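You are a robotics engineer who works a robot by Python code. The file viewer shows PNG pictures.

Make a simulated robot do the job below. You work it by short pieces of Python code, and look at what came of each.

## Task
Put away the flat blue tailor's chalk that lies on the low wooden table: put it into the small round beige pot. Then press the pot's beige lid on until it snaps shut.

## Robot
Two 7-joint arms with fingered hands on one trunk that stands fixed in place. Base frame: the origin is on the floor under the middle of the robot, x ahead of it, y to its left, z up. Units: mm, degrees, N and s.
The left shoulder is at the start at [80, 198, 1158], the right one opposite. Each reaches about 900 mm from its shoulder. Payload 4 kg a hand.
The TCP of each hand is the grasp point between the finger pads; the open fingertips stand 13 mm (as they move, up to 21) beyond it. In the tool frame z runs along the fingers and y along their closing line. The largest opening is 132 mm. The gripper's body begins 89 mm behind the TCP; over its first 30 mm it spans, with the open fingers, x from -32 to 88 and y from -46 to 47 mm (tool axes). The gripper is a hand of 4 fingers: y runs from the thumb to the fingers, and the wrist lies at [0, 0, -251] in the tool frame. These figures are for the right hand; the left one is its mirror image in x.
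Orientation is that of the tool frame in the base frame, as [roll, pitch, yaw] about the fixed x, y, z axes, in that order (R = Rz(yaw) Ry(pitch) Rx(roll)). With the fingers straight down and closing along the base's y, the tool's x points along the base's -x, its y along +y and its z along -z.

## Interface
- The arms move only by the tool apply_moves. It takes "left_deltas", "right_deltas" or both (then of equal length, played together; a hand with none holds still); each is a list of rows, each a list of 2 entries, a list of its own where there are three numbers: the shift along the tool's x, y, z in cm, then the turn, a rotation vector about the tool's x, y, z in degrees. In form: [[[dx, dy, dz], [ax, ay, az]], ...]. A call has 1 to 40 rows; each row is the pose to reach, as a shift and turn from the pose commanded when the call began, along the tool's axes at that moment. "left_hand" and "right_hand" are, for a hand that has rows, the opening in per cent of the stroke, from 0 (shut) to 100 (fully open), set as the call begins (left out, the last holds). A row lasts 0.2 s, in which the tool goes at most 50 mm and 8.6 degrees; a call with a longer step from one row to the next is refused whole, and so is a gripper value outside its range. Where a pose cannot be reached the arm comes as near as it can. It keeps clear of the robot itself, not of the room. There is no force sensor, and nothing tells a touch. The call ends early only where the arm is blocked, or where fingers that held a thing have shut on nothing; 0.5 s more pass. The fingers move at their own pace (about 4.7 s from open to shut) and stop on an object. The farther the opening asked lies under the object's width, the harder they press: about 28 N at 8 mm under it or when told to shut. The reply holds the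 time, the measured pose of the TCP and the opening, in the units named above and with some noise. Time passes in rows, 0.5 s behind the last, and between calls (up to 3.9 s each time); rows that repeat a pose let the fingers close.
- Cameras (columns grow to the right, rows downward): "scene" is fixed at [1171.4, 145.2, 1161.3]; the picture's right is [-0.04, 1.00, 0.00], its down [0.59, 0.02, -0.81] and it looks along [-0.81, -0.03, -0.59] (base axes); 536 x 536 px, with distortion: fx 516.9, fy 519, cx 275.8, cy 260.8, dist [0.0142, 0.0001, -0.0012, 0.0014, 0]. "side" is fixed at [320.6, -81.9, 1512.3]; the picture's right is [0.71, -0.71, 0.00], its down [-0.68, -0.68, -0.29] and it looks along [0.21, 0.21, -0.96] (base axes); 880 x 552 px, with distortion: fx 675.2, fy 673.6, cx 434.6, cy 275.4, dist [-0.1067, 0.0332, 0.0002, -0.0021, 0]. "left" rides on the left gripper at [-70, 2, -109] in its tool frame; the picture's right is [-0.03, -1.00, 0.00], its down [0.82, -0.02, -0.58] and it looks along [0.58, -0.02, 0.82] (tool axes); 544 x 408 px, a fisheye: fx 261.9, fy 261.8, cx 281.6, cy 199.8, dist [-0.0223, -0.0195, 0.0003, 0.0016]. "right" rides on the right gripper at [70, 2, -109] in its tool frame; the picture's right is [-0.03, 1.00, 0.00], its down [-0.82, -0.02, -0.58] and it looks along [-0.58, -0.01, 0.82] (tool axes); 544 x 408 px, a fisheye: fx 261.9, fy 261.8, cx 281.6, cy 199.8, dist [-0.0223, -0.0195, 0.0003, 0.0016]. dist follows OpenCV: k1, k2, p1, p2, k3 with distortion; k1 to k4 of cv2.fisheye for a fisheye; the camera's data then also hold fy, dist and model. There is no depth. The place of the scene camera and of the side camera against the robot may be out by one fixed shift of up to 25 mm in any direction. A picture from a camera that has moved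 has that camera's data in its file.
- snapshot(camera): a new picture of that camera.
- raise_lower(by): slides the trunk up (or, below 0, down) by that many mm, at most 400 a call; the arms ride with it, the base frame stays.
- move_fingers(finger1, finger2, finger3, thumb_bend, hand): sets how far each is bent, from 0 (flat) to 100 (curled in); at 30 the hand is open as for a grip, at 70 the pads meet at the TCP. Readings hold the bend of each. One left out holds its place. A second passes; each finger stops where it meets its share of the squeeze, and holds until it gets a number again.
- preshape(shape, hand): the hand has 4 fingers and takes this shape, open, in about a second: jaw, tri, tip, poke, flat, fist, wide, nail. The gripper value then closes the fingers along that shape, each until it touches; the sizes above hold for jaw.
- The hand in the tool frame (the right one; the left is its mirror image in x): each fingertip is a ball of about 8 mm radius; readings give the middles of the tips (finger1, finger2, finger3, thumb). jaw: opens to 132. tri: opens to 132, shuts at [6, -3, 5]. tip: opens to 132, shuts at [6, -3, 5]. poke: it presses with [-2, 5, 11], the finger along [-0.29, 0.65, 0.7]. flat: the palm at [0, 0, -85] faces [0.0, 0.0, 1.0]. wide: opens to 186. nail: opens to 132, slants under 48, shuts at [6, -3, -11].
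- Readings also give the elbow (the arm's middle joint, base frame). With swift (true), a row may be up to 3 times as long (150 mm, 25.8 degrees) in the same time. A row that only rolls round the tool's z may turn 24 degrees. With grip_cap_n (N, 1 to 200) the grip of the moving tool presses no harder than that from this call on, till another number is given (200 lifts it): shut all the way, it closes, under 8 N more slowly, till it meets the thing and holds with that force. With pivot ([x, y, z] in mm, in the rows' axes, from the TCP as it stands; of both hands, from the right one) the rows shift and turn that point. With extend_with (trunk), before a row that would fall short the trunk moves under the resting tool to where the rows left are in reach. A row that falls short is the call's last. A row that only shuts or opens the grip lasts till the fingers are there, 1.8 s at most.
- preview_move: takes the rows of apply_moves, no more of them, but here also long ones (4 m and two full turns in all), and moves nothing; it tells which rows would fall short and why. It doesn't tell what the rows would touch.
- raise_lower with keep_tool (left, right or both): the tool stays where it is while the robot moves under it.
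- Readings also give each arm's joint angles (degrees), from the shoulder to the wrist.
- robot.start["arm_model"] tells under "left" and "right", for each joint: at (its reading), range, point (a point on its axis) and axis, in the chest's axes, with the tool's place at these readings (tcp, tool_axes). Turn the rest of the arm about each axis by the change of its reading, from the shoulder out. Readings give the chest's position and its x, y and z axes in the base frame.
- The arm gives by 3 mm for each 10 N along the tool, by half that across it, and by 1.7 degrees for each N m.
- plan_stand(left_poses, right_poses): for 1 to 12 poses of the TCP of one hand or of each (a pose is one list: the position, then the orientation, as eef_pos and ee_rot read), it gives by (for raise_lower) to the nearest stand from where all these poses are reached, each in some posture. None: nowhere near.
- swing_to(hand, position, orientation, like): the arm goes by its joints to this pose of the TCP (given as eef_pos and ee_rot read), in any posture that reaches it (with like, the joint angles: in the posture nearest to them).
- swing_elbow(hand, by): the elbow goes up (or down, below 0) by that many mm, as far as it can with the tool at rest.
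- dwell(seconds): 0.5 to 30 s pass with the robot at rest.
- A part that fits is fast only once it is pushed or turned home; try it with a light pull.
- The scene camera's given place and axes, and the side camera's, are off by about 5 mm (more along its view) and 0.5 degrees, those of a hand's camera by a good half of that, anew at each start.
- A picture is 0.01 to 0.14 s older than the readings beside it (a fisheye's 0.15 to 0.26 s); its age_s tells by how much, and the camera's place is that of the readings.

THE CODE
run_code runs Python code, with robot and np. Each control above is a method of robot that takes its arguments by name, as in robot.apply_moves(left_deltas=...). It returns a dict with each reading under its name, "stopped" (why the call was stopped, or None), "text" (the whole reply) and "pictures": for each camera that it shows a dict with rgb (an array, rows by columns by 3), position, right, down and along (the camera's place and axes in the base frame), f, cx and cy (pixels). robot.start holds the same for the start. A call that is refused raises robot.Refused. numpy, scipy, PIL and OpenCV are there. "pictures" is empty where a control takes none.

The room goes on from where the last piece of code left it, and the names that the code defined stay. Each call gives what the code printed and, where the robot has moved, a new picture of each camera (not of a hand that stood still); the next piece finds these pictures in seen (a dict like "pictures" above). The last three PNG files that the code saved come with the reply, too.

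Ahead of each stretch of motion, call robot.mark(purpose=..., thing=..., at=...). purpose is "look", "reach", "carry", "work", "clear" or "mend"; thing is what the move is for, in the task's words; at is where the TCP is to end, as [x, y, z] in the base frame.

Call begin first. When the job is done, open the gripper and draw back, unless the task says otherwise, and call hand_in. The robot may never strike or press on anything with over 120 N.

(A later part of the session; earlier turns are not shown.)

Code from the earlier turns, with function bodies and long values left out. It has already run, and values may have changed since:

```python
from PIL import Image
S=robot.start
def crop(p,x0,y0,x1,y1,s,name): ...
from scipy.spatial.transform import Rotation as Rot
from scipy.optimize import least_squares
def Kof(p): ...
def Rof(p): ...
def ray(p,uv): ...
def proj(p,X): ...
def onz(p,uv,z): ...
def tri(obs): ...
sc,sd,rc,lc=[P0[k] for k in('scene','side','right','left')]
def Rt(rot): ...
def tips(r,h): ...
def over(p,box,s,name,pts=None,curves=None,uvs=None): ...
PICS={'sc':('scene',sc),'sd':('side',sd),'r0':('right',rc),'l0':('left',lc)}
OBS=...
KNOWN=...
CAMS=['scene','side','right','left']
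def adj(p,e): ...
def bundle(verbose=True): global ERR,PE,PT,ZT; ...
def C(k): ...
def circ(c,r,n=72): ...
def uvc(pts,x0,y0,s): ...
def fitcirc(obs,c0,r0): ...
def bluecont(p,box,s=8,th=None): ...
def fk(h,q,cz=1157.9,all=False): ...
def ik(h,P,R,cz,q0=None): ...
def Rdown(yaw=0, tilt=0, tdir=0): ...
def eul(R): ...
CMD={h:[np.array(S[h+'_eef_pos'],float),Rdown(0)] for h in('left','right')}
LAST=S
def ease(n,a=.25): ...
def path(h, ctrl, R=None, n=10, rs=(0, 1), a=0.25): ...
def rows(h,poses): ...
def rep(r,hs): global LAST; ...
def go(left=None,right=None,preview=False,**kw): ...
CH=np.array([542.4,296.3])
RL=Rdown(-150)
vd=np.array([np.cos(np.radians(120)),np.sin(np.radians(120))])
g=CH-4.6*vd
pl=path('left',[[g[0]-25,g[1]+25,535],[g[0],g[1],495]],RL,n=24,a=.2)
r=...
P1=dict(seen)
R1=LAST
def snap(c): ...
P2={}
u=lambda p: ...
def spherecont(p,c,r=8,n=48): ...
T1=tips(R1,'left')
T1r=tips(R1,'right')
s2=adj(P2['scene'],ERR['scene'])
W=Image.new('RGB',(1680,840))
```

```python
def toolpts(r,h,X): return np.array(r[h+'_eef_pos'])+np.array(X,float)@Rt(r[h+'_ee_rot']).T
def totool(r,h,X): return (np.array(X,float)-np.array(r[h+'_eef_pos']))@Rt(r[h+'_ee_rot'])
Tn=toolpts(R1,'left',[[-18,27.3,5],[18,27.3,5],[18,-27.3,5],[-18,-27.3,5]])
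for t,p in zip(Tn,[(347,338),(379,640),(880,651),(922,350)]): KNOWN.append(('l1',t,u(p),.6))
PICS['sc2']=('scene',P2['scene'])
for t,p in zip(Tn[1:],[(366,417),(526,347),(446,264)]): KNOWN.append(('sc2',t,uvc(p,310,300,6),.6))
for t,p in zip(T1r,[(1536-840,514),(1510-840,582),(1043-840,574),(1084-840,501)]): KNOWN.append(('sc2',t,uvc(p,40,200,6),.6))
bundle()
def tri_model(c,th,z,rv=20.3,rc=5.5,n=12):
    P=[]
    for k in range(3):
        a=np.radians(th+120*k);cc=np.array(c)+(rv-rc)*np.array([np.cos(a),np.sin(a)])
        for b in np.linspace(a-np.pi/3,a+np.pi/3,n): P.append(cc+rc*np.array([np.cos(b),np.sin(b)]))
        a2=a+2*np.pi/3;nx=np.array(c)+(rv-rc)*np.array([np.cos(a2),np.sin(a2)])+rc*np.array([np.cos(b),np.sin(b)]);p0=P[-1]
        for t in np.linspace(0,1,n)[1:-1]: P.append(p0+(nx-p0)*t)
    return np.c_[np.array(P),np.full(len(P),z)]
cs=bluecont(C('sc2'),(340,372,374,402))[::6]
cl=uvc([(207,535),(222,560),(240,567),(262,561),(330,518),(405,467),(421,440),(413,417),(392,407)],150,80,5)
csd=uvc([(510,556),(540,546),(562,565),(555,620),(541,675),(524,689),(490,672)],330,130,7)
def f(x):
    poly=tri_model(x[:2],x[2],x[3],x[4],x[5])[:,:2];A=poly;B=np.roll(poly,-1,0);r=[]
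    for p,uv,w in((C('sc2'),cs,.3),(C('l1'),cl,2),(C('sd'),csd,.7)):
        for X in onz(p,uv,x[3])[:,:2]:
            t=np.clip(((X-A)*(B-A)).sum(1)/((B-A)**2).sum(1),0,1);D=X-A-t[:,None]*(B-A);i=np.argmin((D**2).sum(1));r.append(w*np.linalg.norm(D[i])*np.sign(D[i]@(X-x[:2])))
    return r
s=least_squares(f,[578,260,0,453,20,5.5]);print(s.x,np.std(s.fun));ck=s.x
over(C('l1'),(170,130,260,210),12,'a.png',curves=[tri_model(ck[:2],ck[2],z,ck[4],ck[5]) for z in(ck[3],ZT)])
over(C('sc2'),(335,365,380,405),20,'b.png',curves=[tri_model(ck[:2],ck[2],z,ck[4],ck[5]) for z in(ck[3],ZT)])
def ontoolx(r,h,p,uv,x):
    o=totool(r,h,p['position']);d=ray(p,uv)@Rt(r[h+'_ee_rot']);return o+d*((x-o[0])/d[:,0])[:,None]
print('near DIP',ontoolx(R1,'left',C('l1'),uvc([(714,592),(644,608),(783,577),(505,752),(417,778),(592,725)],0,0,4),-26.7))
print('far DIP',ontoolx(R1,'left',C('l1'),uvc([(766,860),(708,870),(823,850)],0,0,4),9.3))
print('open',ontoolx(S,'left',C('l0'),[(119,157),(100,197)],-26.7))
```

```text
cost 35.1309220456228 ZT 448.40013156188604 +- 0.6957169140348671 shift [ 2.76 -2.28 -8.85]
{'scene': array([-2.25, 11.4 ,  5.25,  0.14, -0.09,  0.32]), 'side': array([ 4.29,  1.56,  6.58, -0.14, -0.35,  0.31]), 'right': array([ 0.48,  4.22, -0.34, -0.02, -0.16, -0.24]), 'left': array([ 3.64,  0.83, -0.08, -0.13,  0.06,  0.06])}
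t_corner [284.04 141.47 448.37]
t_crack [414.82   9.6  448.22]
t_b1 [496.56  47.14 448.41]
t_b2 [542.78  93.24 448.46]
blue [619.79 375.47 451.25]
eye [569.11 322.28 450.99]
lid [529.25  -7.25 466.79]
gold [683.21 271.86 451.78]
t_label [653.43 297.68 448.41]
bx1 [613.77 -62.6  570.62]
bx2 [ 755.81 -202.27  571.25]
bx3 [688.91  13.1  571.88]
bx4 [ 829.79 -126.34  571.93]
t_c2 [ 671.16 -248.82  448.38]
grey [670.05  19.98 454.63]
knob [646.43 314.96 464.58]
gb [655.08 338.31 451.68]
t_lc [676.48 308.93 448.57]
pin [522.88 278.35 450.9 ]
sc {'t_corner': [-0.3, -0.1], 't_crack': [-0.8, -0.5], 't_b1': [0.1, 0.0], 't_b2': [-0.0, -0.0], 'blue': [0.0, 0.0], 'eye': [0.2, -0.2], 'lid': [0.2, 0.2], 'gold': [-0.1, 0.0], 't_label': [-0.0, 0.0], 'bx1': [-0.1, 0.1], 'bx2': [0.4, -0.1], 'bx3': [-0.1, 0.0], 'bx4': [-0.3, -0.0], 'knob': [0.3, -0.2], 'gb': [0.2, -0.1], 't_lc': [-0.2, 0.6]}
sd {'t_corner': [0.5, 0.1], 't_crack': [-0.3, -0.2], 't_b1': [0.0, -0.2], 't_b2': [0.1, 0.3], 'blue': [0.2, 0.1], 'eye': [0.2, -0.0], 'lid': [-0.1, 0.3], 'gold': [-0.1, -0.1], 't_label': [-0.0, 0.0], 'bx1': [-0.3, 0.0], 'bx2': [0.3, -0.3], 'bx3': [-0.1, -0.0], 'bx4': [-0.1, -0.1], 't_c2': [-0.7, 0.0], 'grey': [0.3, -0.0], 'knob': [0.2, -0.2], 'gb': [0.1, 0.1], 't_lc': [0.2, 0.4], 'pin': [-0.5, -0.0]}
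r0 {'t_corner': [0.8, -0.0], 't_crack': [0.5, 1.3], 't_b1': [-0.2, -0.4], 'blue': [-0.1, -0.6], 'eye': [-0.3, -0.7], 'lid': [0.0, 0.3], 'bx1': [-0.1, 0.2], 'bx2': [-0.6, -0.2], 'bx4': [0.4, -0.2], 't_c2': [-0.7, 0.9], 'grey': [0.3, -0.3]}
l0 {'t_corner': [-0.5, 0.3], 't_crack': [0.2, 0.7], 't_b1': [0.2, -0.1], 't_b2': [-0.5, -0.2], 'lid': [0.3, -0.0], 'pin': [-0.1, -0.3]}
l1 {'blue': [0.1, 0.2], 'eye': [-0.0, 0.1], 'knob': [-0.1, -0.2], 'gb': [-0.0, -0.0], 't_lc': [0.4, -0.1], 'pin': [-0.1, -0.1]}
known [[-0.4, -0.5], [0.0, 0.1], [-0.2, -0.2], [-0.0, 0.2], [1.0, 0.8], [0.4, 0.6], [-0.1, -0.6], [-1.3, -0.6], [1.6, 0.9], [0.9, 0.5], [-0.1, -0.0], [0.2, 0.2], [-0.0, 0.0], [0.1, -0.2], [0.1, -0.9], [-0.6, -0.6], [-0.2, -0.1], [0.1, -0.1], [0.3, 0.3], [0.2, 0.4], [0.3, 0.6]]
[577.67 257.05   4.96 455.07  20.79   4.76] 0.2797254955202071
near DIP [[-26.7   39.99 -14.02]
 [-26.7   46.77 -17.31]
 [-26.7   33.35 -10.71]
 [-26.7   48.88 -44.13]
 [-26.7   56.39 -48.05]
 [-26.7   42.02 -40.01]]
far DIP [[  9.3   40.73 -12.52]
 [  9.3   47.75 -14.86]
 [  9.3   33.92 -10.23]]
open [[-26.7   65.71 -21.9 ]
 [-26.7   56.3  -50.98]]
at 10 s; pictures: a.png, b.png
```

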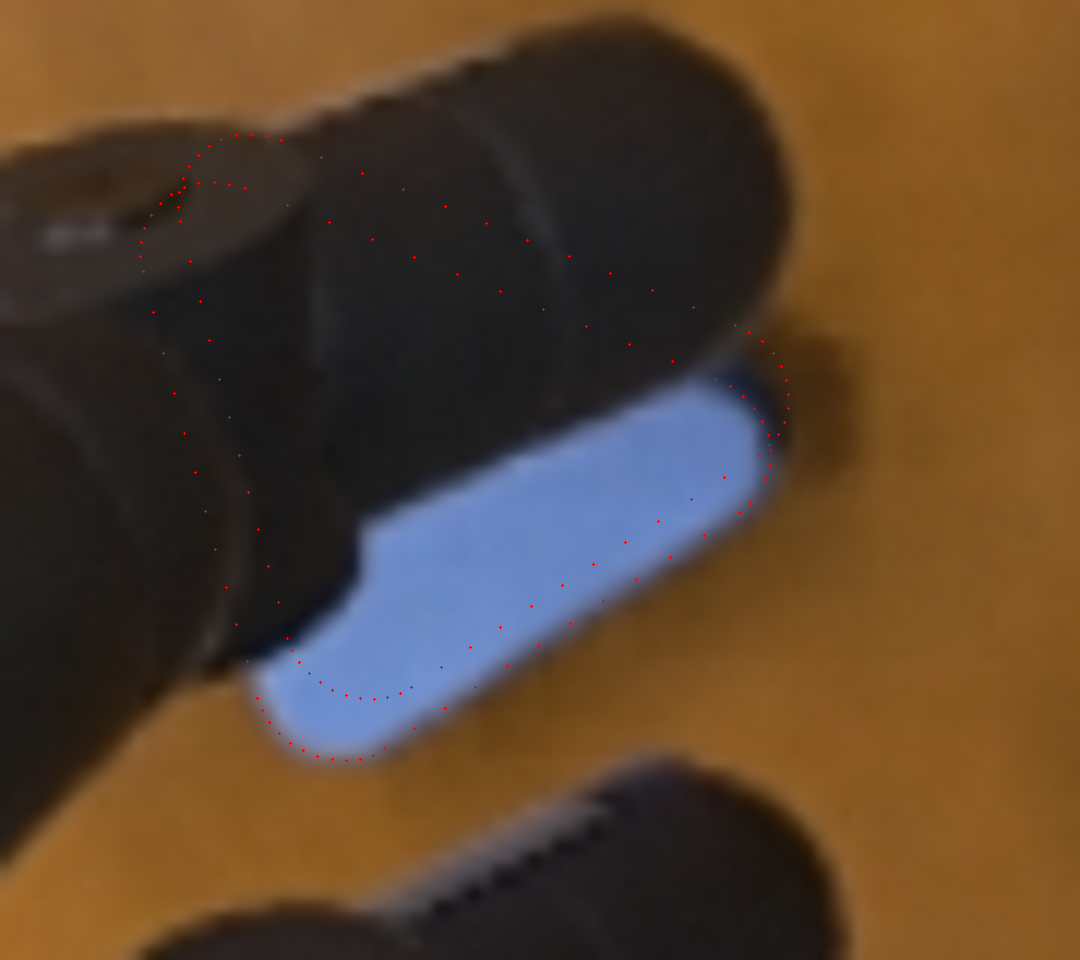

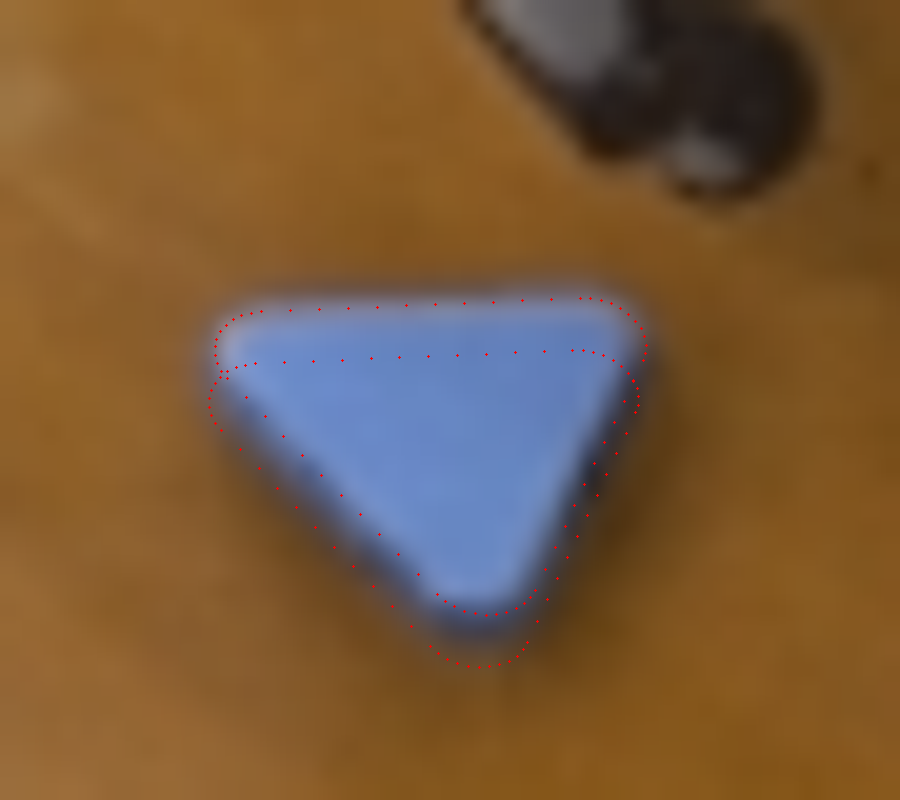

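```python
def anchor(h,r=None):
    r=r or LAST;CMD[h]=[np.array(r[h+'_eef_pos'],float),Rt(r[h+'_ee_rot'])]
anchor('left',R1)
th=124.5;vd=np.array([np.cos(np.radians(th)),np.sin(np.radians(th))]);g=ck[:2]-5*vd;RL=Rdown(th-270)
robot.mark(purpose='reach',thing="flat blue tailor's chalk",at=[float(g[0]),float(g[1]),462])
r=go(left=path('left',[[g[0],g[1],490],[g[0],g[1],464]],RL,n=7,rs=(0,.7),a=.4),left_hand=23)
```

```text
t 11.6 stopped None chest [1.6, 0.1, 875.9]
left pos [583.4, 253.2, 464.8] err [2.9  0.27 0.8 ] roterr [ 0.06 -0.44 -0.1 ] open 30.1
  tips [[-17.8, 23.2, 4.7], [17.9, 23.0, 4.5], [17.5, -23.5, 4.7], [-17.9, -22.8, 4.5]] bend [61.0, 61.0, 61.0, 61.0] q [6.3, 9.1, 61.0, 32.1, 134.8, 127.2, 72.9]
at 12 s; pictures: scene, left, side
```

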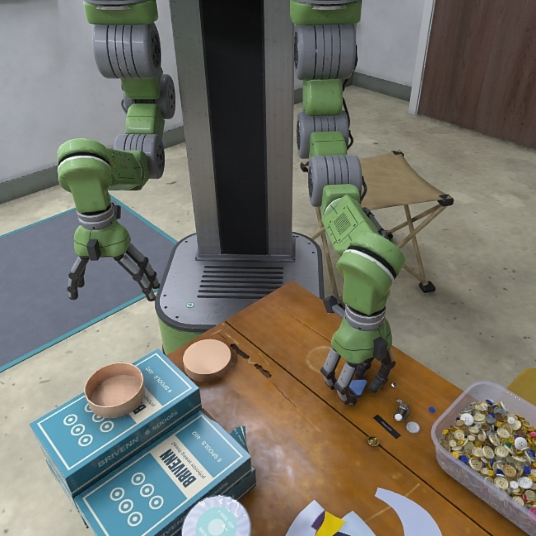

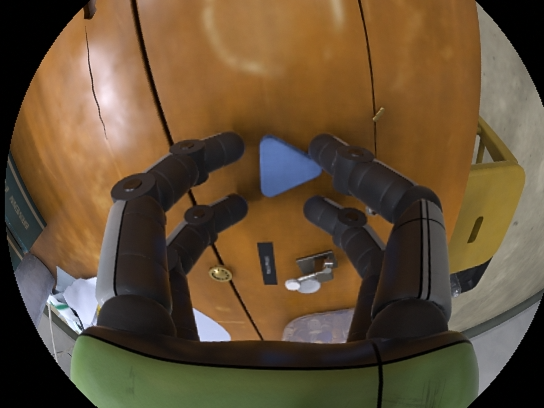

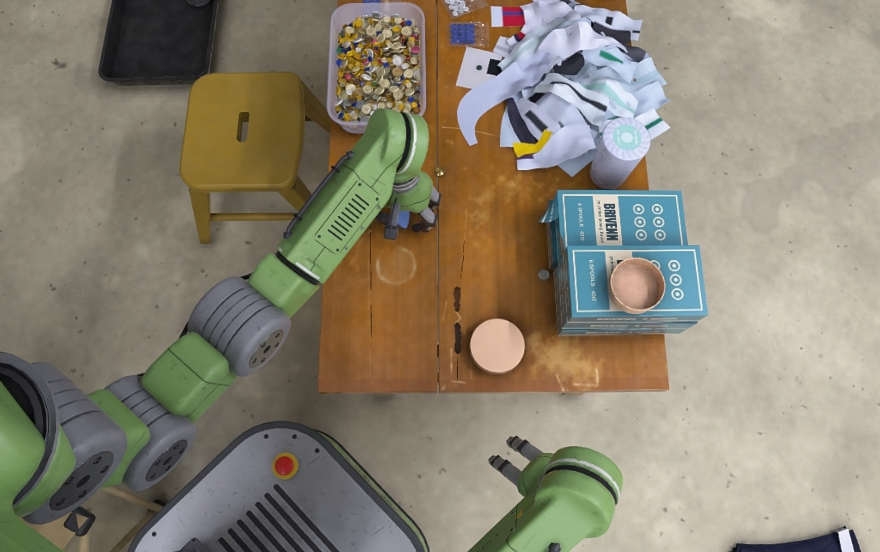

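```python
R3=LAST;P3=dict(seen);PICS['l3']=('left',P3['left']);PICS['sc3']=('scene',P3['scene'])
MOUNT={}
for h,k in(('left','l0'),('right','r0')):
    p=PICS[k][1];R=Rt(S[h+'_ee_rot']);MOUNT[h]=(R.T@(p['position']-S[h+'_eef_pos']),R.T@Rof(p))
def tcp_from_cam(h,p):
    R=Rof(p)@MOUNT[h][1].T;return p['position']-R@MOUNT[h][0],np.array(eul(R))
print(MOUNT);print(tcp_from_cam('left',P1['left']),R1['left_eef_pos'],R1['left_ee_rot']);print(tcp_from_cam('left',P3['left']),R3['left_eef_pos'],R3['left_ee_rot'],R3['pictures'].keys())
p=C('l3')
over(p,(200,100,400,310),5,'a.png',pts=[PT[n] for n in('gold','knob','gb','t_lc','pin','t_label','eye')],curves=[tri_model(ck[:2],ck[2],z,ck[4],ck[5]) for z in(ck[3],ZT)])
over(p,(230,120,340,220),10,'b.png')
over(C('sc3'),(310,340,410,440),9,'c.png',curves=[spherecont(C('sc3'),t,n=20) for t in tips(R3,'left')])
```

```text
{'left': (array([ -67.73,    2.39, -107.13]), array([[-0.02,  0.82,  0.58],
       [-1.  , -0.02, -0.02],
       [-0.  , -0.58,  0.82]])), 'right': (array([  69.6,    2.1, -106.5]), array([[-0.03, -0.82, -0.58],
       [ 1.  , -0.02, -0.01],
       [-0.  , -0.58,  0.82]]))}
(array([541.74, 291.4 , 496.21]), array([-180.  ,    0.05,   29.91])) [541.6, 292.2, 496.6] [-179.8, 0.2, 29.9]
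(array([582.52, 252.52, 464.28]), array([179.8 ,  -0.52,  34.44])) [583.4, 253.2, 464.8] [179.8, -0.4, 34.4] dict_keys([])
at 12 s; pictures: a.png, b.png, c.png
```

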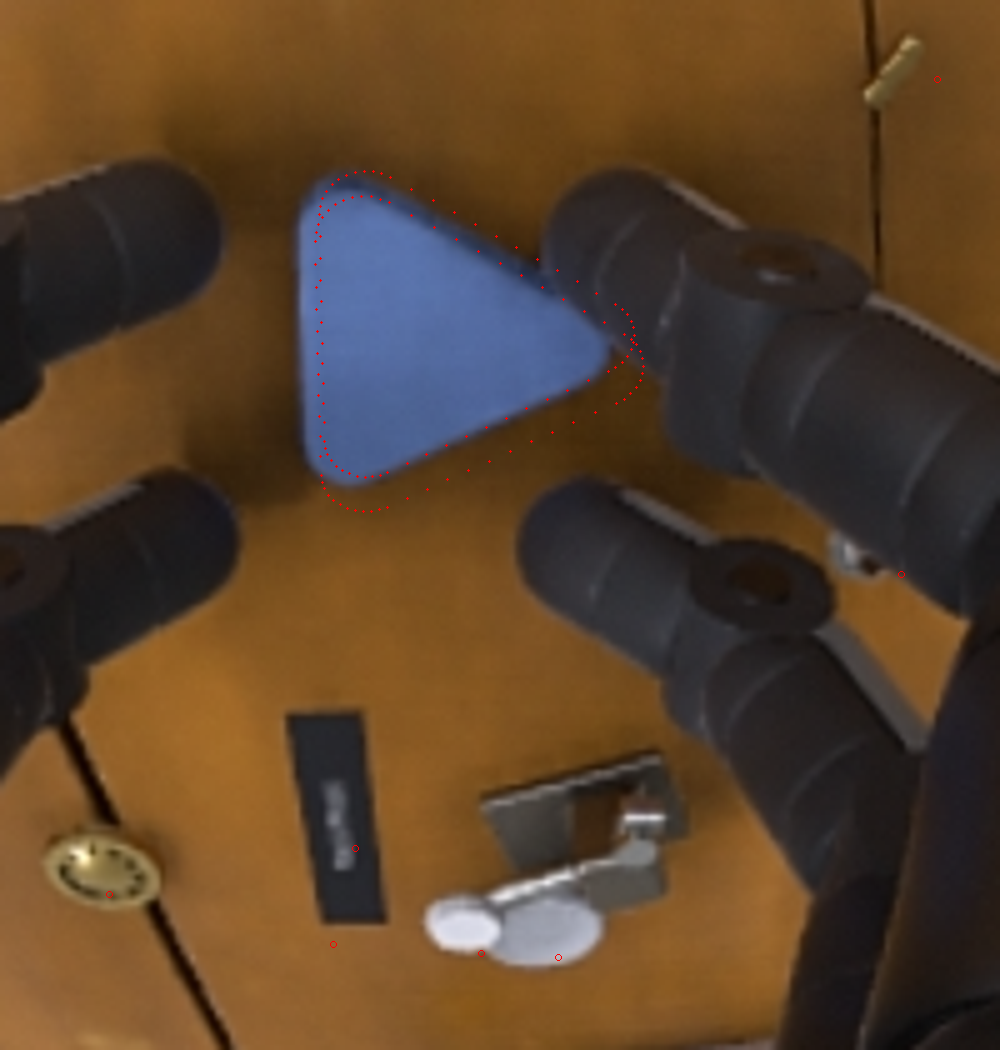

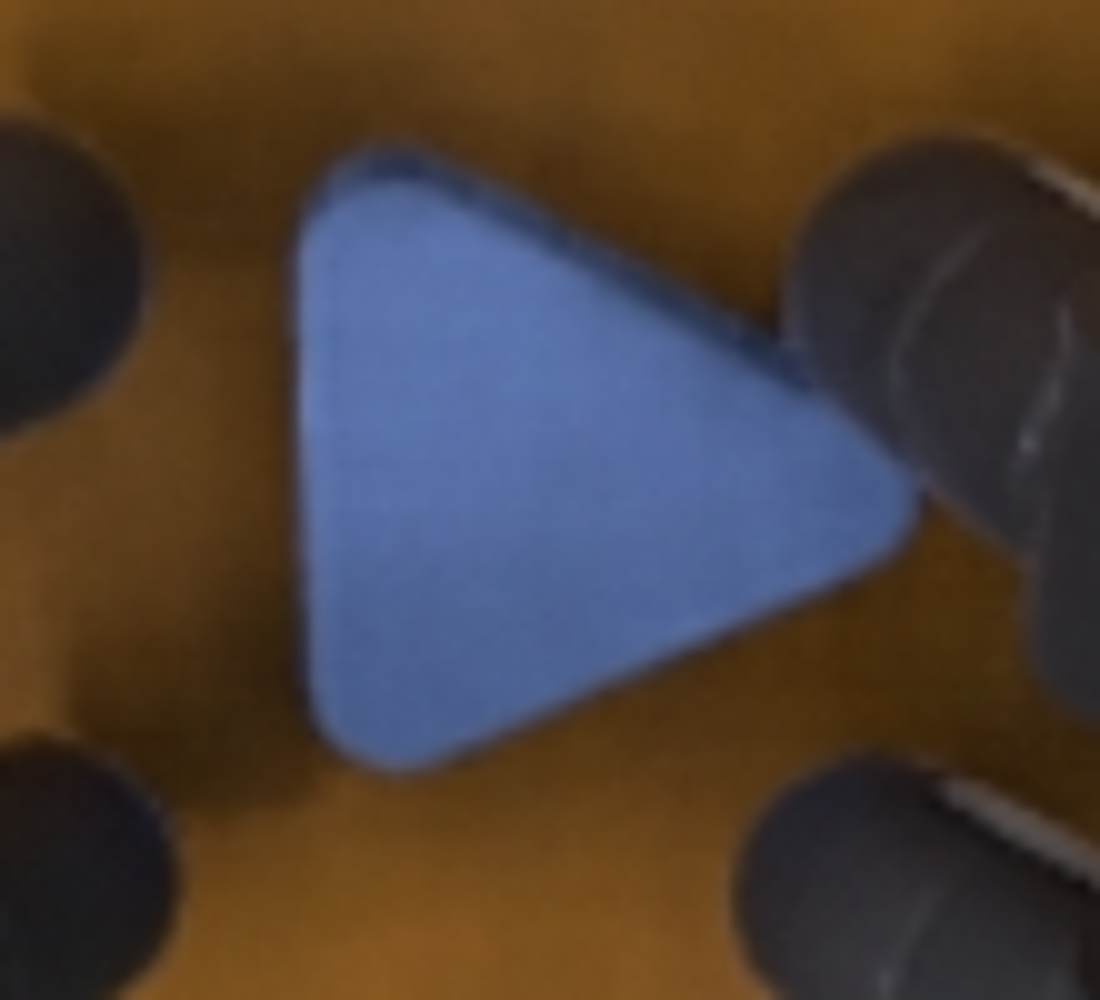

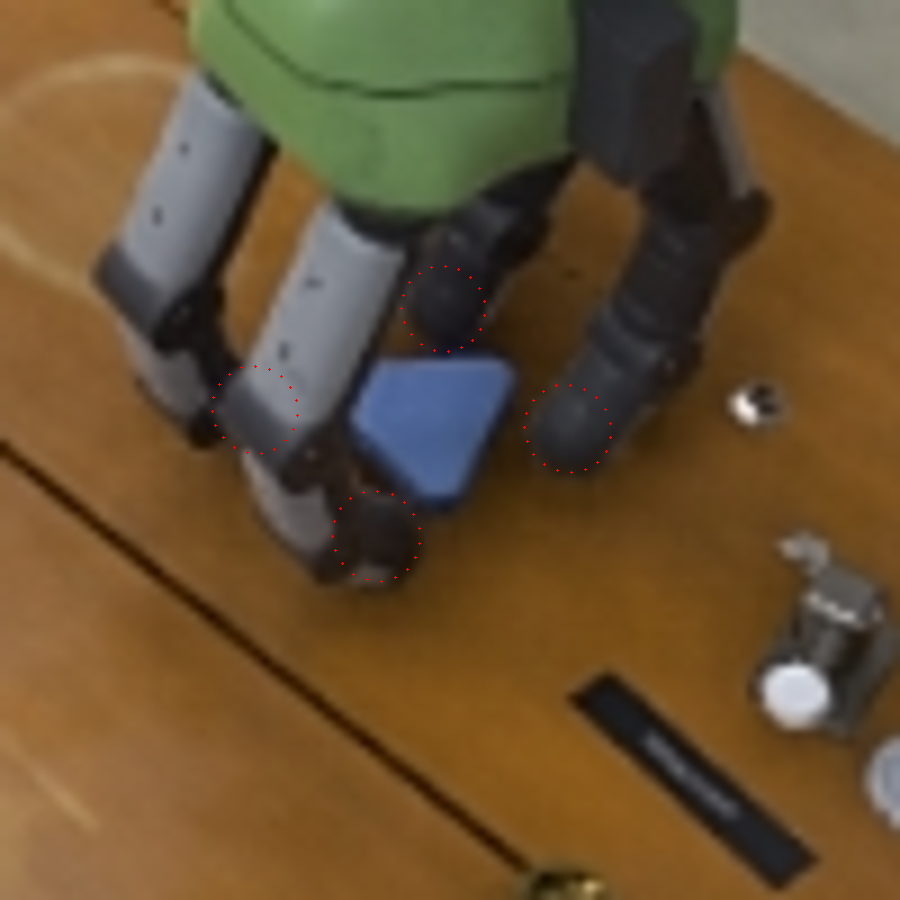

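```python
pp,rr=snap('left');print(rr['text'],pp['position'],P3['left']['position'],pp['age_s'],P3['left']['age_s'])
pp,rr=snap('left');print(rr['text'],pp['position'])
PICS['l3']=('left',pp);p=C('l3')
over(p,(200,100,400,310),5,'a.png',pts=[PT[n] for n in('gold','knob','gb','t_lc','pin','t_label','eye')],curves=[tri_model(ck[:2],ck[2],z,ck[4],ck[5]) for z in(ck[3],ZT)])
print(np.abs(P1['left']['rgb'].astype(float)-P2['left']['rgb']).mean(),np.abs(P3['left']['rgb'].astype(float)-pp['rgb']).mean())
```

```text
taken [527.  212.  570.8] [527.  212.  570.8] 0.253 0.253
taken [527.  212.  570.8]
6.411901372068435 2.684706603229527
at 12 s; pictures: a.png
```

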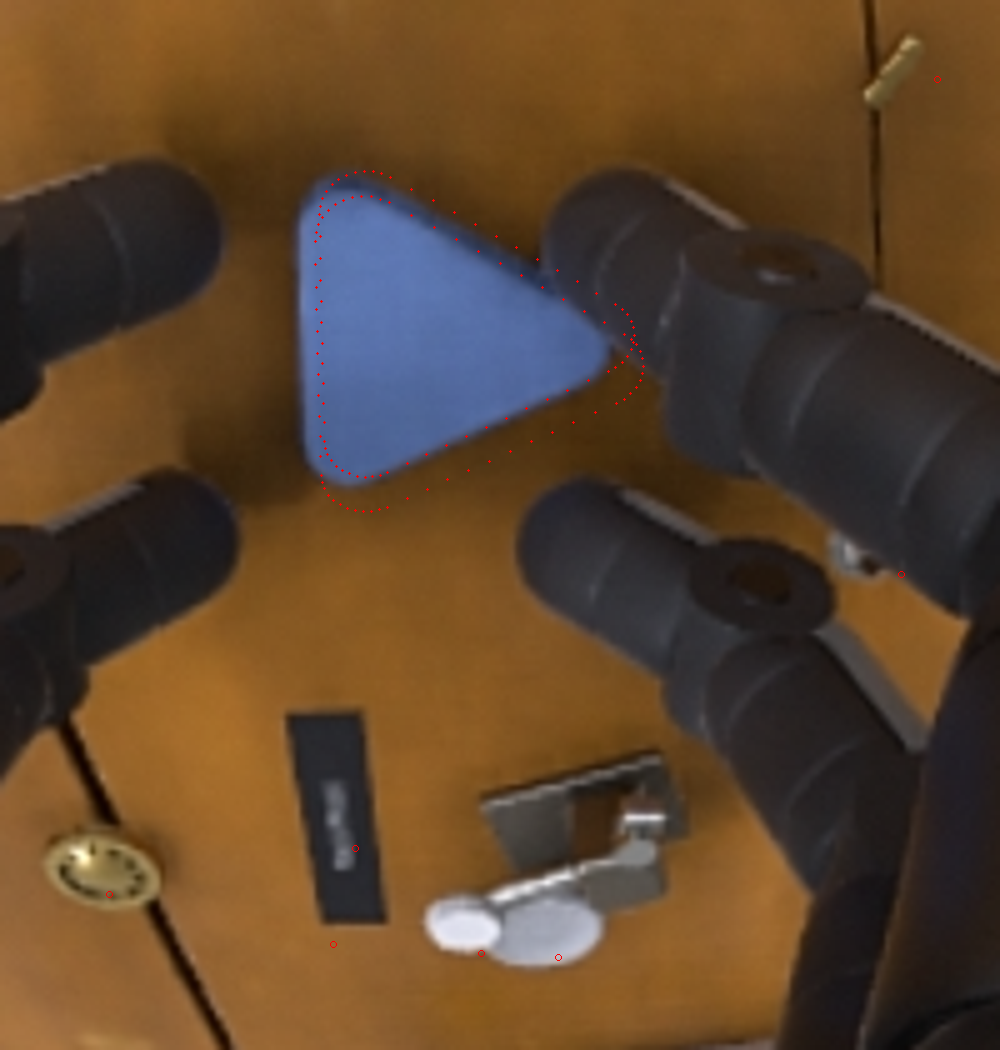

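```python
# stops: true tool pose = reading + small error; hand camera = tool pose * mount
ST={'l0':('left',S),'r0':('right',S),'l1':('left',R1),'r1':('right',R1),'l3':('left',R3)}
PICS['r1']=('right',P1['right'])
u3=lambda p:tuple(uvc(p,200,100,5))
for n,p in dict(gold=(102,866),knob=(463,921),gb=(541,930),t_lc=(323,923),pin=(893,72)).items(): OBS[n]['l3']=u3(p)
OBS['t_lc2']={'sc':tuple(uvc((497,738),330,330,7)),'sd':tuple(uvc((598,215),330,130,7)),'l3':u3((387,923))}
OBS['t_lc3']={'sc':tuple(uvc((303,611),330,330,7)),'sd':tuple(uvc((618,404),330,130,7)),'l3':u3((286,714))}
OBS['t_lc4']={'sc':tuple(uvc((333,591),330,330,7)),'sd':tuple(uvc((574,398),330,130,7)),'l3':u3((363,710))}
OBS['t_crack']['r1']=(494.5,145.5);OBS['t_c2']['r1']=(250.5,313)
del OBS['t_crack']['r1'],OBS['t_c2']['r1']
def tp(h,y): return np.array([[18,y,5],[-18,y,5],[-18,-y,5],[18,-y,5]],float)*[1 if h=='right' else -1,1,1]
TK=[]
for i,uv in((2,(29.5,152.5)),(3,(39,142.5)),(1,(123.7,153.2)),(0,(129.5,143.7))): TK.append(('sc','r0',tp('right',74)[i],uv,.7))
for i,uv in((2,(445.8,134.8)),(3,(452.2,143.7))): TK.append(('sc','l0',tp('left',74)[i],uv,.7))
for i,uv in((2,(165.7,154.5)),(3,(189.8,134.2))): TK.append(('sd','l0',tp('left',74)[i],uv,1))
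for i,uv in((0,(515.7,451.5)),(1,(540.3,426.2))): TK.append(('sd','r0',tp('right',74)[i],uv,1.5))
for t,p in zip(tp('left',27.3),[(347,338),(379,640),(880,651),(922,350)]): TK.append(('l1','l1',t,u(p),.6))
for t,p in zip(tp('left',23.1),[(141,240),(168,540),(590,550),(624,250)]): TK.append(('l3','l3',t,u3(p),.6))
for t,p in zip(tp('left',27.3)[1:],[(366,417),(526,347),(446,264)]): TK.append(('sc2','l1',t,uvc(p,310,300,6),.6))
for t,p in zip(tp('right',74),[(1536-840,514),(1510-840,582),(1043-840,574),(1084-840,501)]): TK.append(('sc2','r1',t,uvc(p,40,200,6),.6))
for t,p in zip(tp('left',23.1)[1:],[(380,540),(571,432),(447,307)]): TK.append(('sc3','l3',t,uvc(p,310,340,9),.6))
M0={'left':(np.array([-69,2.2,-107.5]),MOUNT['left'][1]),'right':(np.array([69.7,2.1,-107.5]),MOUNT['right'][1])}
rv=lambda v:Rot.from_rotvec(v,degrees=True).as_matrix()
def stop_pose(k,e): h,r=ST[k];return np.array(r[h+'_eef_pos'])+e[:3],rv(e[3:])@Rt(r[h+'_ee_rot'])
def handcam(h,p,P,R,e):
    q=dict(p);q['position']=P+R@(M0[h][0]+e[:3]);q['right'],q['down'],q['along']=(R@rv(e[3:])@M0[h][1]).T;return q
def camof(k,E,pe):
    c,p=PICS[k]
    return adj(p,E[c]) if c in('scene','side') else handcam(c,p,*stop_pose(k,pe[k]),E[c])
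CIRC={}   # name: (init [x,y,z,r], {pic: uvs})
def bundle(verbose=True):
    global ERR,PT,PE,ZT,CI
    names=list(OBS);pk=list(ST);cn=list(CIRC);o=28+6*len(pk)
    X0=np.array([tri([(PICS[k][1],uv) for k,uv in OBS[n].items()])[0] for n in names])
    def unpack(x): return {c:x[6*i:6*i+6] for i,c in enumerate(CAMS)},x[24:27],x[27],{k:x[28+6*i:34+6*i] for i,k in enumerate(pk)},x[o+4*len(cn):].reshape(-1,3),{k:x[o+4*i:o+4+4*i] for i,k in enumerate(cn)}
    def f(x,det=False):
        E,sh,zt,pe,X,ci=unpack(x);r=[];D={};Q={k:camof(k,E,pe) for k in PICS}
        for k in Q:
            ii=[i for i,n in enumerate(names) if k in OBS[n]]
            if ii:
                e=proj(Q[k],X[ii])-np.array([OBS[names[i]][k] for i in ii]);r+=list(e.ravel()/.4)
                if det: D[k]={names[i]:np.round(v,1).tolist() for i,v in zip(ii,e)}
        for k,st,t,uv,s in TK:
            P,R=stop_pose(st,pe[st]);e=proj(Q[k],P+R@t)[0]-uv;r+=list(e/s)
            if det: D.setdefault('tips '+k+st,[]).append(np.round(e,1).tolist())
        for n in cn:
            for k,uv in CIRC[n][1].items():
                c=ci[n];e=np.linalg.norm(onz(Q[k],uv,c[2])[:,:2]-c[:2],axis=1)-c[3];s=.5*np.linalg.norm(Q[k]['position']-c[:3])/Q[k]['f']*max(1,np.sqrt(len(uv)/10));r+=list(e/s)
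                if det: D['circ '+n+k]=[round(e.mean(),2),round(e.std(),2)]
        for c,p in(('scene',sc),('side',sd)): r+=list((Rof(p)@E[c][:3]-sh)/4.5)+list(E[c][3:]/.4)
        for c in('left','right'): r+=list(E[c][:3]/2.5)+list(E[c][3:]/.3)
        for k in pk: r+=list(pe[k][:3]/1.2)+list(pe[k][3:]/.25)
        r+=list(sh/12);r+=[(X[i,2]-zt)/.3 for i,n in enumerate(names) if n.startswith('t_')]
        return D if det else np.array(r)
    x0=np.r_[np.zeros(27),450,np.zeros(6*len(pk)),np.ravel([CIRC[n][0] for n in cn]),X0.ravel()]
    s=least_squares(f,x0,loss='soft_l1',f_scale=2,max_nfev=15);ERR,sh,ZT,PE,X,CI=unpack(s.x);PT=dict(zip(names,X))
    print('cost',s.cost,'ZT',ZT,'shift',sh);print(ERR);print(PE);print(CI)
    if verbose:
        for k,v in f(s.x,True).items(): print(k,v)
C=lambda k:camof(k,ERR,PE)
bundle()
P,R=stop_pose('l3',PE['l3']);print('true tcp',P,eul(R),'tips above table',(P+tp('left',23)@R.T)[:,2]-8-ZT)
c3=uvc([(299,300),(302,500),(309,690),(345,757),(400,774),(450,762),(650,668),(880,560),(920,500),(700,325),(520,232),(400,179),(330,203)],230,120,10)
def fch(x):
    poly=tri_model(x[:2],x[2],x[3],x[4],x[5])[:,:2];A=poly;B=np.roll(poly,-1,0);r=[]
    for p,uv,w in VIEWS:
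        for X in onz(p,uv,x[3])[:,:2]:
            t=np.clip(((X-A)*(B-A)).sum(1)/((B-A)**2).sum(1),0,1);D=X-A-t[:,None]*(B-A);i=np.argmin((D**2).sum(1));r.append(w*np.linalg.norm(D[i])*np.sign(D[i]@(X-x[:2])))
    return r
VIEWS=((C('sc2'),cs,.2),(C('l1'),cl,2),(C('sd'),csd,.7),(C('l3'),c3,3))
s=least_squares(fch,ck);ck=s.x;print(ck,np.std(s.fun),'in tool',(np.r_[ck[:2],ck[3]]-P)@R)
over(C('l3'),(230,120,340,220),10,'a.png',curves=[tri_model(ck[:2],ck[2],z,ck[4],ck[5]) for z in(ck[3],ZT)])
```

```text
cost 222.44394733882228 ZT 449.8148313692817 shift [-0.14  0.25 -1.46]
{'scene': array([ 0.34,  4.23,  4.39, -0.24, -0.24,  0.41]), 'side': array([-0.73, -0.24,  4.46, -0.19, -0.05, -0.04]), 'right': array([-2.87,  0.74, -3.38,  0.45, -0.16, -0.07]), 'left': array([ 0.29, -2.88, -0.91,  0.11,  0.29, -0.25])}
{'l0': array([-0.92, -0.03,  1.41,  0.09, -0.06, -0.18]), 'r0': array([ 0.34,  1.59,  2.42, -0.25,  0.08,  0.09]), 'l1': array([ 1.09,  0.04, -0.12, -0.06,  0.19,  0.06]), 'r1': array([-0.47, -0.81,  1.32, -0.08, -0.01, -0.02]), 'l3': array([-0.64,  1.46,  3.18,  0.4 , -0.31,  0.4 ])}
{}
sc {'t_corner': [-0.6, -0.5], 't_crack': [-1.0, -0.3], 't_b1': [0.1, 0.2], 't_b2': [-0.0, 0.1], 'blue': [-0.0, -0.1], 'eye': [0.2, -0.2], 'lid': [0.2, 0.3], 'gold': [-0.0, 0.1], 't_label': [-0.3, -1.8], 'bx1': [-0.1, 0.1], 'bx2': [0.4, 0.0], 'bx3': [-0.1, 0.5], 'bx4': [-0.1, 0.1], 'knob': [0.0, 0.1], 'gb': [0.0, 0.1], 't_lc': [-0.2, 0.3], 't_lc2': [0.2, 0.3], 't_lc3': [-0.1, 0.5], 't_lc4': [0.1, 0.3]}
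sd {'t_corner': [0.3, -0.2], 't_crack': [-0.5, -0.3], 't_b1': [-0.2, -0.2], 't_b2': [-0.0, 0.2], 'blue': [0.2, -0.0], 'eye': [0.2, -0.2], 'lid': [-0.4, 0.4], 'gold': [-0.4, 0.3], 't_label': [-0.1, -0.5], 'bx1': [-0.4, 0.2], 'bx2': [0.2, 0.1], 'bx3': [0.0, 0.4], 'bx4': [-0.0, 0.3], 't_c2': [0.5, -1.5], 'grey': [0.0, -0.8], 'knob': [0.2, 0.1], 'gb': [0.1, 0.2], 't_lc': [-0.1, 0.5], 'pin': [0.1, -0.0], 't_lc2': [-0.1, 0.1], 't_lc3': [0.1, 0.0], 't_lc4': [0.2, 0.5]}
r0 {'t_corner': [0.7, 0.1], 't_crack': [0.2, 1.6], 't_b1': [-0.2, -0.2], 'blue': [0.2, -0.5], 'eye': [-0.1, -0.6], 'lid': [0.1, 0.5], 'bx1': [0.0, 0.4], 'bx2': [-0.3, 0.2], 'bx4': [0.7, 0.2], 't_c2': [-0.6, 0.3], 'grey': [-0.6, -1.3]}
l0 {'t_corner': [-0.3, 0.3], 't_crack': [0.2, 0.6], 't_b1': [0.4, -0.0], 't_b2': [-0.3, -0.1], 'lid': [0.5, 0.1], 'pin': [-1.1, -0.6]}
l1 {'blue': [-0.0, 0.2], 'eye': [-0.1, 0.1], 'knob': [-0.1, -0.7], 'gb': [-0.1, -0.3], 't_lc': [0.5, 0.3], 'pin': [-0.2, 0.2]}
l3 {'gold': [-0.1, 0.2], 'knob': [0.2, 0.8], 'gb': [0.2, 0.5], 't_lc': [-0.2, -0.2], 'pin': [0.2, -0.5], 't_lc2': [-0.0, -0.2], 't_lc3': [0.1, -0.1], 't_lc4': [0.1, -0.6]}
tips scr0 [[0.1, -0.4], [-0.1, 0.1], [-0.1, 0.3], [0.1, 0.1]]
tips scl0 [[1.1, 0.1], [-0.3, 0.4]]
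tips sdl0 [[-0.4, -0.9], [-0.5, -0.3]]
tips sdr0 [[1.2, 0.5], [0.8, 0.0]]
tips l1l1 [[0.5, 0.3], [0.4, -0.2], [-0.9, -0.3], [-0.7, 0.3]]
tips l3l3 [[0.2, -0.2], [0.0, 0.0], [-0.4, -0.2], [0.4, -0.1]]
tips sc2l1 [[0.0, 0.2], [-0.7, 0.3], [-0.3, 0.7]]
tips sc2r1 [[-0.2, -0.4], [-0.1, 0.3], [0.6, 0.2], [0.2, 0.4]]
tips sc3l3 [[0.6, -1.3], [0.6, -1.3], [0.4, -0.9]]
true tcp [582.76 254.66 467.98] [179.95311451340237, -0.8797340307748566, 34.80293265923743] tips above table [4.91 5.46 5.42 4.87]
[578.61 256.9    5.71 455.28  20.33   4.92] 0.439307476027127 in tool [-2.32 -4.22 12.66]
at 12 s; pictures: a.png
```

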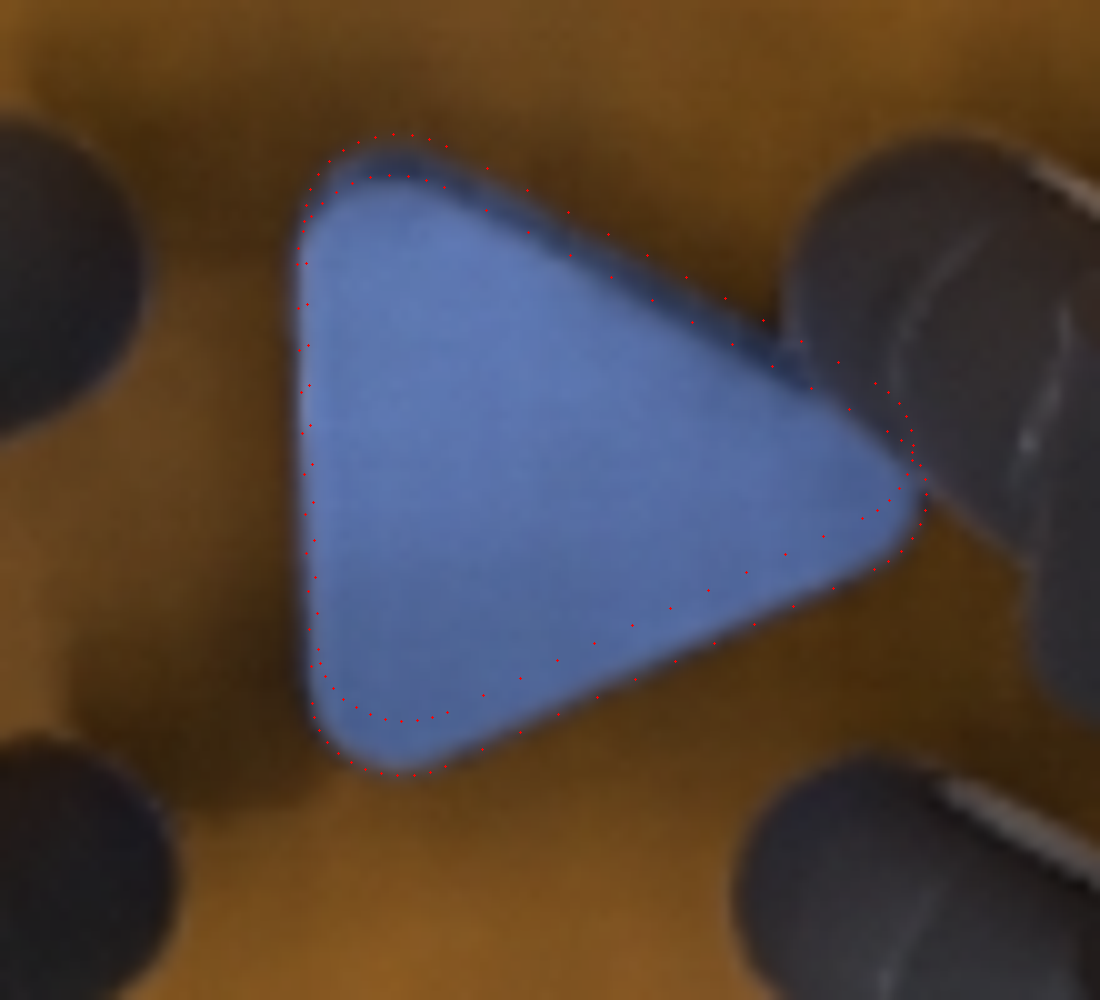

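```python
import scipy.optimize, types
def least_squares(f,x0,max_nfev=None,**kw):
    if max_nfev is None: return scipy.optimize.least_squares(f,x0,**kw)
    x=np.array(x0,float)
    for it in range(8):
        r=f(x)
        if it in(0,1,3): J=np.array([(f(x+1e-3*e)-r)/1e-3 for e in np.eye(len(x))]).T
        w=np.ones(len(r)) if it<2 else (1+(r/2)**2)**-.25
        x=x-np.linalg.lstsq(J*w[:,None],r*w,rcond=None)[0]
    return types.SimpleNamespace(x=x,cost=.5*(f(x)**2).sum())
bundle()
P,R=stop_pose('l3',PE['l3']);print('true tcp',P,eul(R),'tips above table',(P+tp('left',23)@R.T)[:,2]-8-ZT)
VIEWS=((C('sc2'),cs,.2),(C('l1'),cl,2),(C('sd'),csd,.7),(C('l3'),c3,3))
s=least_squares(fch,ck);ck=s.x;print(ck,np.std(s.fun),'in tool',(np.r_[ck[:2],ck[3]]-P)@R)
for r in(S,R1,R3):
    p,_=fk('left',r['left_joint angles'],r['chest position'][2]);print(p,r['left_eef_pos'],r['chest axes'])
over(C('l3'),(230,120,340,220),10,'a.png',curves=[tri_model(ck[:2],ck[2],z,ck[4],ck[5]) for z in(ck[3],ZT)]+[spherecont(C('l3'),t) for t in P+tp('left',23.1)@R.T])
```

```text
cost 72.02563532806546 ZT 448.13106324766903 shift [  2.02   0.65 -10.48]
{'scene': array([-0.18, 11.76,  7.15,  0.14, -0.23,  0.46]), 'side': array([ 1.15, -0.61,  9.34, -0.29, -0.16,  0.2 ]), 'right': array([-4.69,  0.62, -2.9 ,  0.39,  0.03, -0.07]), 'left': array([ 0.44, -3.01, -0.79,  0.11,  0.26, -0.14])}
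{'l0': array([ 0.3 , -0.8 , -0.5 ,  0.11,  0.07, -0.24]), 'r0': array([ 0.32,  1.62,  0.11, -0.23,  0.13,  0.1 ]), 'l1': array([ 0.93, -0.92, -1.9 , -0.14,  0.3 ,  0.1 ]), 'r1': array([-0.32, -0.32,  0.73, -0.08, -0.01, -0.04]), 'l3': array([-1.38,  0.61,  1.49,  0.36, -0.26,  0.24])}
{}
sc {'t_corner': [-0.4, -0.1], 't_crack': [-0.8, -0.3], 't_b1': [0.2, 0.1], 't_b2': [-0.0, 0.1], 'blue': [0.0, 0.0], 'eye': [0.2, -0.2], 'lid': [0.3, 0.3], 'gold': [-0.1, 0.2], 't_label': [-0.1, -0.1], 'bx1': [-0.1, 0.0], 'bx2': [0.4, -0.1], 'bx3': [-0.0, 0.0], 'bx4': [-0.2, -0.0], 'knob': [0.0, 0.1], 'gb': [0.0, 0.1], 't_lc': [-0.3, 0.1], 't_lc2': [0.1, 0.1], 't_lc3': [-0.1, 0.4], 't_lc4': [0.1, 0.0]}
sd {'t_corner': [0.4, 0.1], 't_crack': [-0.3, -0.2], 't_b1': [-0.0, -0.2], 't_b2': [0.1, 0.2], 'blue': [0.1, -0.0], 'eye': [0.2, -0.2], 'lid': [-0.2, 0.3], 'gold': [-0.3, 0.1], 't_label': [0.0, -0.2], 'bx1': [-0.2, -0.0], 'bx2': [0.3, -0.3], 'bx3': [-0.0, -0.0], 'bx4': [-0.0, -0.0], 't_c2': [-0.6, 0.0], 'grey': [0.3, -0.0], 'knob': [0.2, -0.0], 'gb': [0.1, 0.1], 't_lc': [-0.1, 0.3], 'pin': [0.1, -0.0], 't_lc2': [-0.0, 0.0], 't_lc3': [0.0, -0.1], 't_lc4': [0.2, 0.3]}
r0 {'t_corner': [0.7, 0.1], 't_crack': [0.3, 1.3], 't_b1': [-0.2, -0.4], 'blue': [0.0, -0.4], 'eye': [-0.2, -0.5], 'lid': [0.0, 0.3], 'bx1': [-0.1, 0.1], 'bx2': [-0.6, -0.2], 'bx4': [0.4, -0.2], 't_c2': [-0.6, 0.7], 'grey': [0.3, -0.2]}
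l0 {'t_corner': [-0.4, 0.2], 't_crack': [0.2, 0.7], 't_b1': [0.3, -0.0], 't_b2': [-0.3, -0.1], 'lid': [0.4, 0.0], 'pin': [-0.6, -0.5]}
l1 {'blue': [-0.0, 0.1], 'eye': [-0.0, 0.0], 'knob': [-0.1, -0.8], 'gb': [-0.1, -0.4], 't_lc': [0.4, 0.4], 'pin': [-0.3, 0.3]}
l3 {'gold': [-0.1, 0.1], 'knob': [0.2, 0.6], 'gb': [0.2, 0.4], 't_lc': [-0.2, -0.1], 'pin': [0.3, -0.4], 't_lc2': [-0.0, -0.1], 't_lc3': [0.1, -0.1], 't_lc4': [0.0, 0.1]}
tips scr0 [[0.2, -0.5], [-0.1, 0.1], [-0.1, 0.0], [0.2, 0.0]]
tips scl0 [[0.9, -0.0], [-0.4, 0.1]]
tips sdl0 [[-1.0, -0.7], [-1.1, -0.3]]
tips sdr0 [[1.6, 0.7], [1.3, 0.1]]
tips l1l1 [[0.4, 0.3], [0.4, -0.0], [-0.8, -0.3], [-0.7, 0.2]]
tips l3l3 [[0.1, -0.1], [0.1, 0.2], [-0.3, -0.2], [0.4, -0.2]]
tips sc2l1 [[0.0, 0.1], [-0.7, 0.3], [-0.3, 0.6]]
tips sc2r1 [[-0.1, -0.4], [-0.1, 0.2], [0.4, 0.1], [0.0, 0.4]]
tips sc3l3 [[0.5, -1.5], [0.6, -1.5], [0.5, -1.1]]
true tcp [582.02 253.81 466.29] [179.94556967507083, -0.8168633361106504, 34.634574936983626] tips above table [4.92 5.44 5.39 4.88]
[577.87 255.95   5.3  453.78  20.26   4.89] 0.39589709519499194 in tool [-2.38 -4.13 12.47]
[370.67 467.11 818.05] [372.0, 467.6, 817.0] [[1.0, 0.0002, -0.0014], [-0.0002, 1.0, -0.0006], [0.0014, 0.0006, 1.0]]
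[542.   291.59 496.52] [541.6, 292.2, 496.6] [[1.0, 0.0, -0.0019], [0.0, 1.0, -0.0002], [0.0019, 0.0002, 1.0]]
[581.93 252.64 464.93] [583.4, 253.2, 464.8] [[1.0, 0.0, -0.002], [0.0, 1.0, -0.0001], [0.002, 0.0001, 1.0]]
at 12 s; pictures: a.png
```

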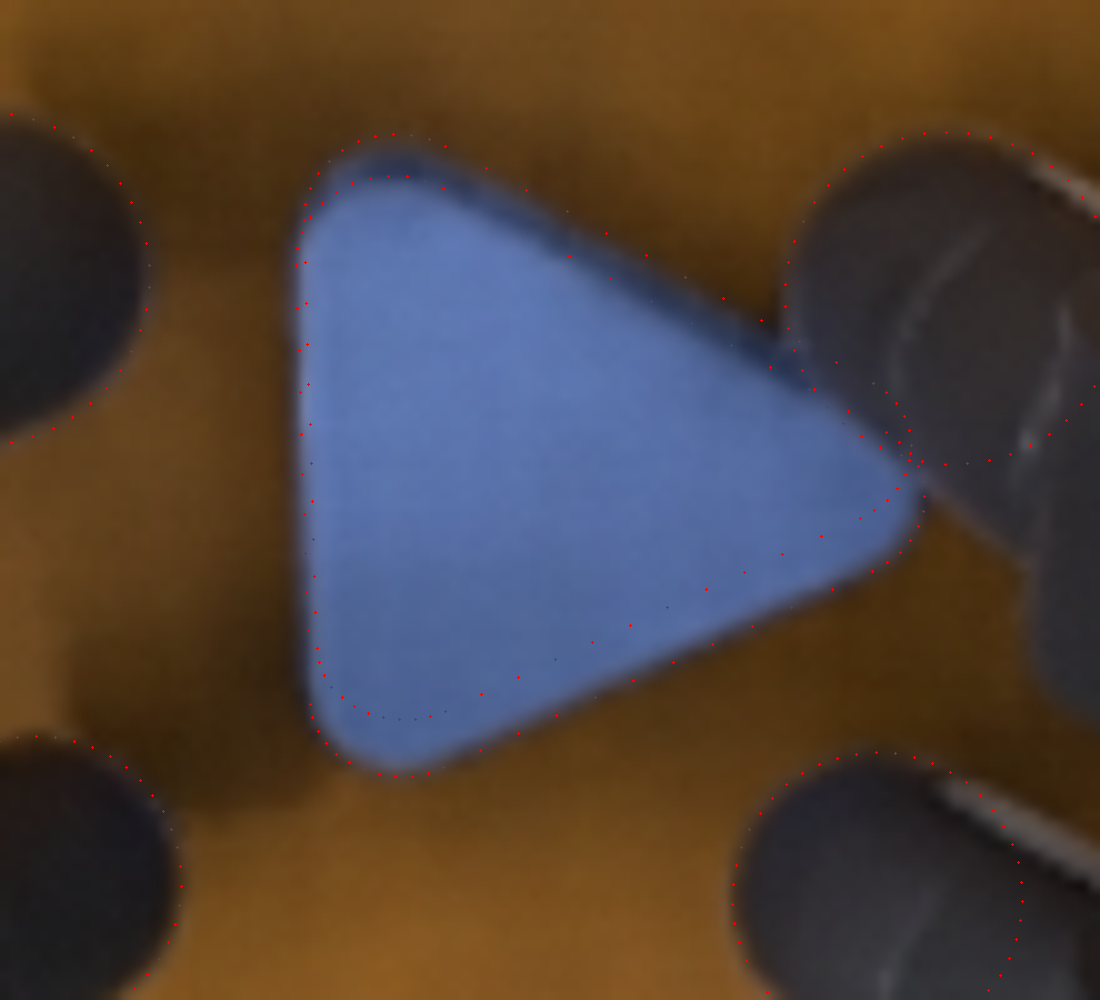

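```python
r=robot.dwell(seconds=0.5);rep(r,['left']);R4=r
pp,_=snap('left');print(pp['position'],pp['age_s']);PICS['l4']=('left',pp);ST['l4']=('left',R4);PE['l4']=np.zeros(6)
over(C('l4'),(200,100,400,310),5,'a.png',pts=[PT[n] for n in('gold','knob','gb','t_lc','pin','t_lc2','t_lc3','t_lc4')],curves=[tri_model(ck[:2],ck[2],z,ck[4],ck[5]) for z in(ck[3],)])
```

```text
t 12.1 stopped None chest [1.4, 0.1, 875.9]
left pos [583.2, 253.1, 464.8] err [2.7  0.17 0.8 ] roterr [ 0.06 -0.44 -0.1 ] open 30.1
  tips [[-17.8, 23.2, 4.7], [17.9, 23.0, 4.5], [17.5, -23.5, 4.7], [-17.9, -22.8, 4.5]] bend [61.0, 61.0, 61.0, 61.0] q [6.3, 9.0, 61.1, 32.2, 134.9, 127.1, 72.9]
[526.7 212.  570.7] 0.231
at 12 s; pictures: scene, side, a.png
```

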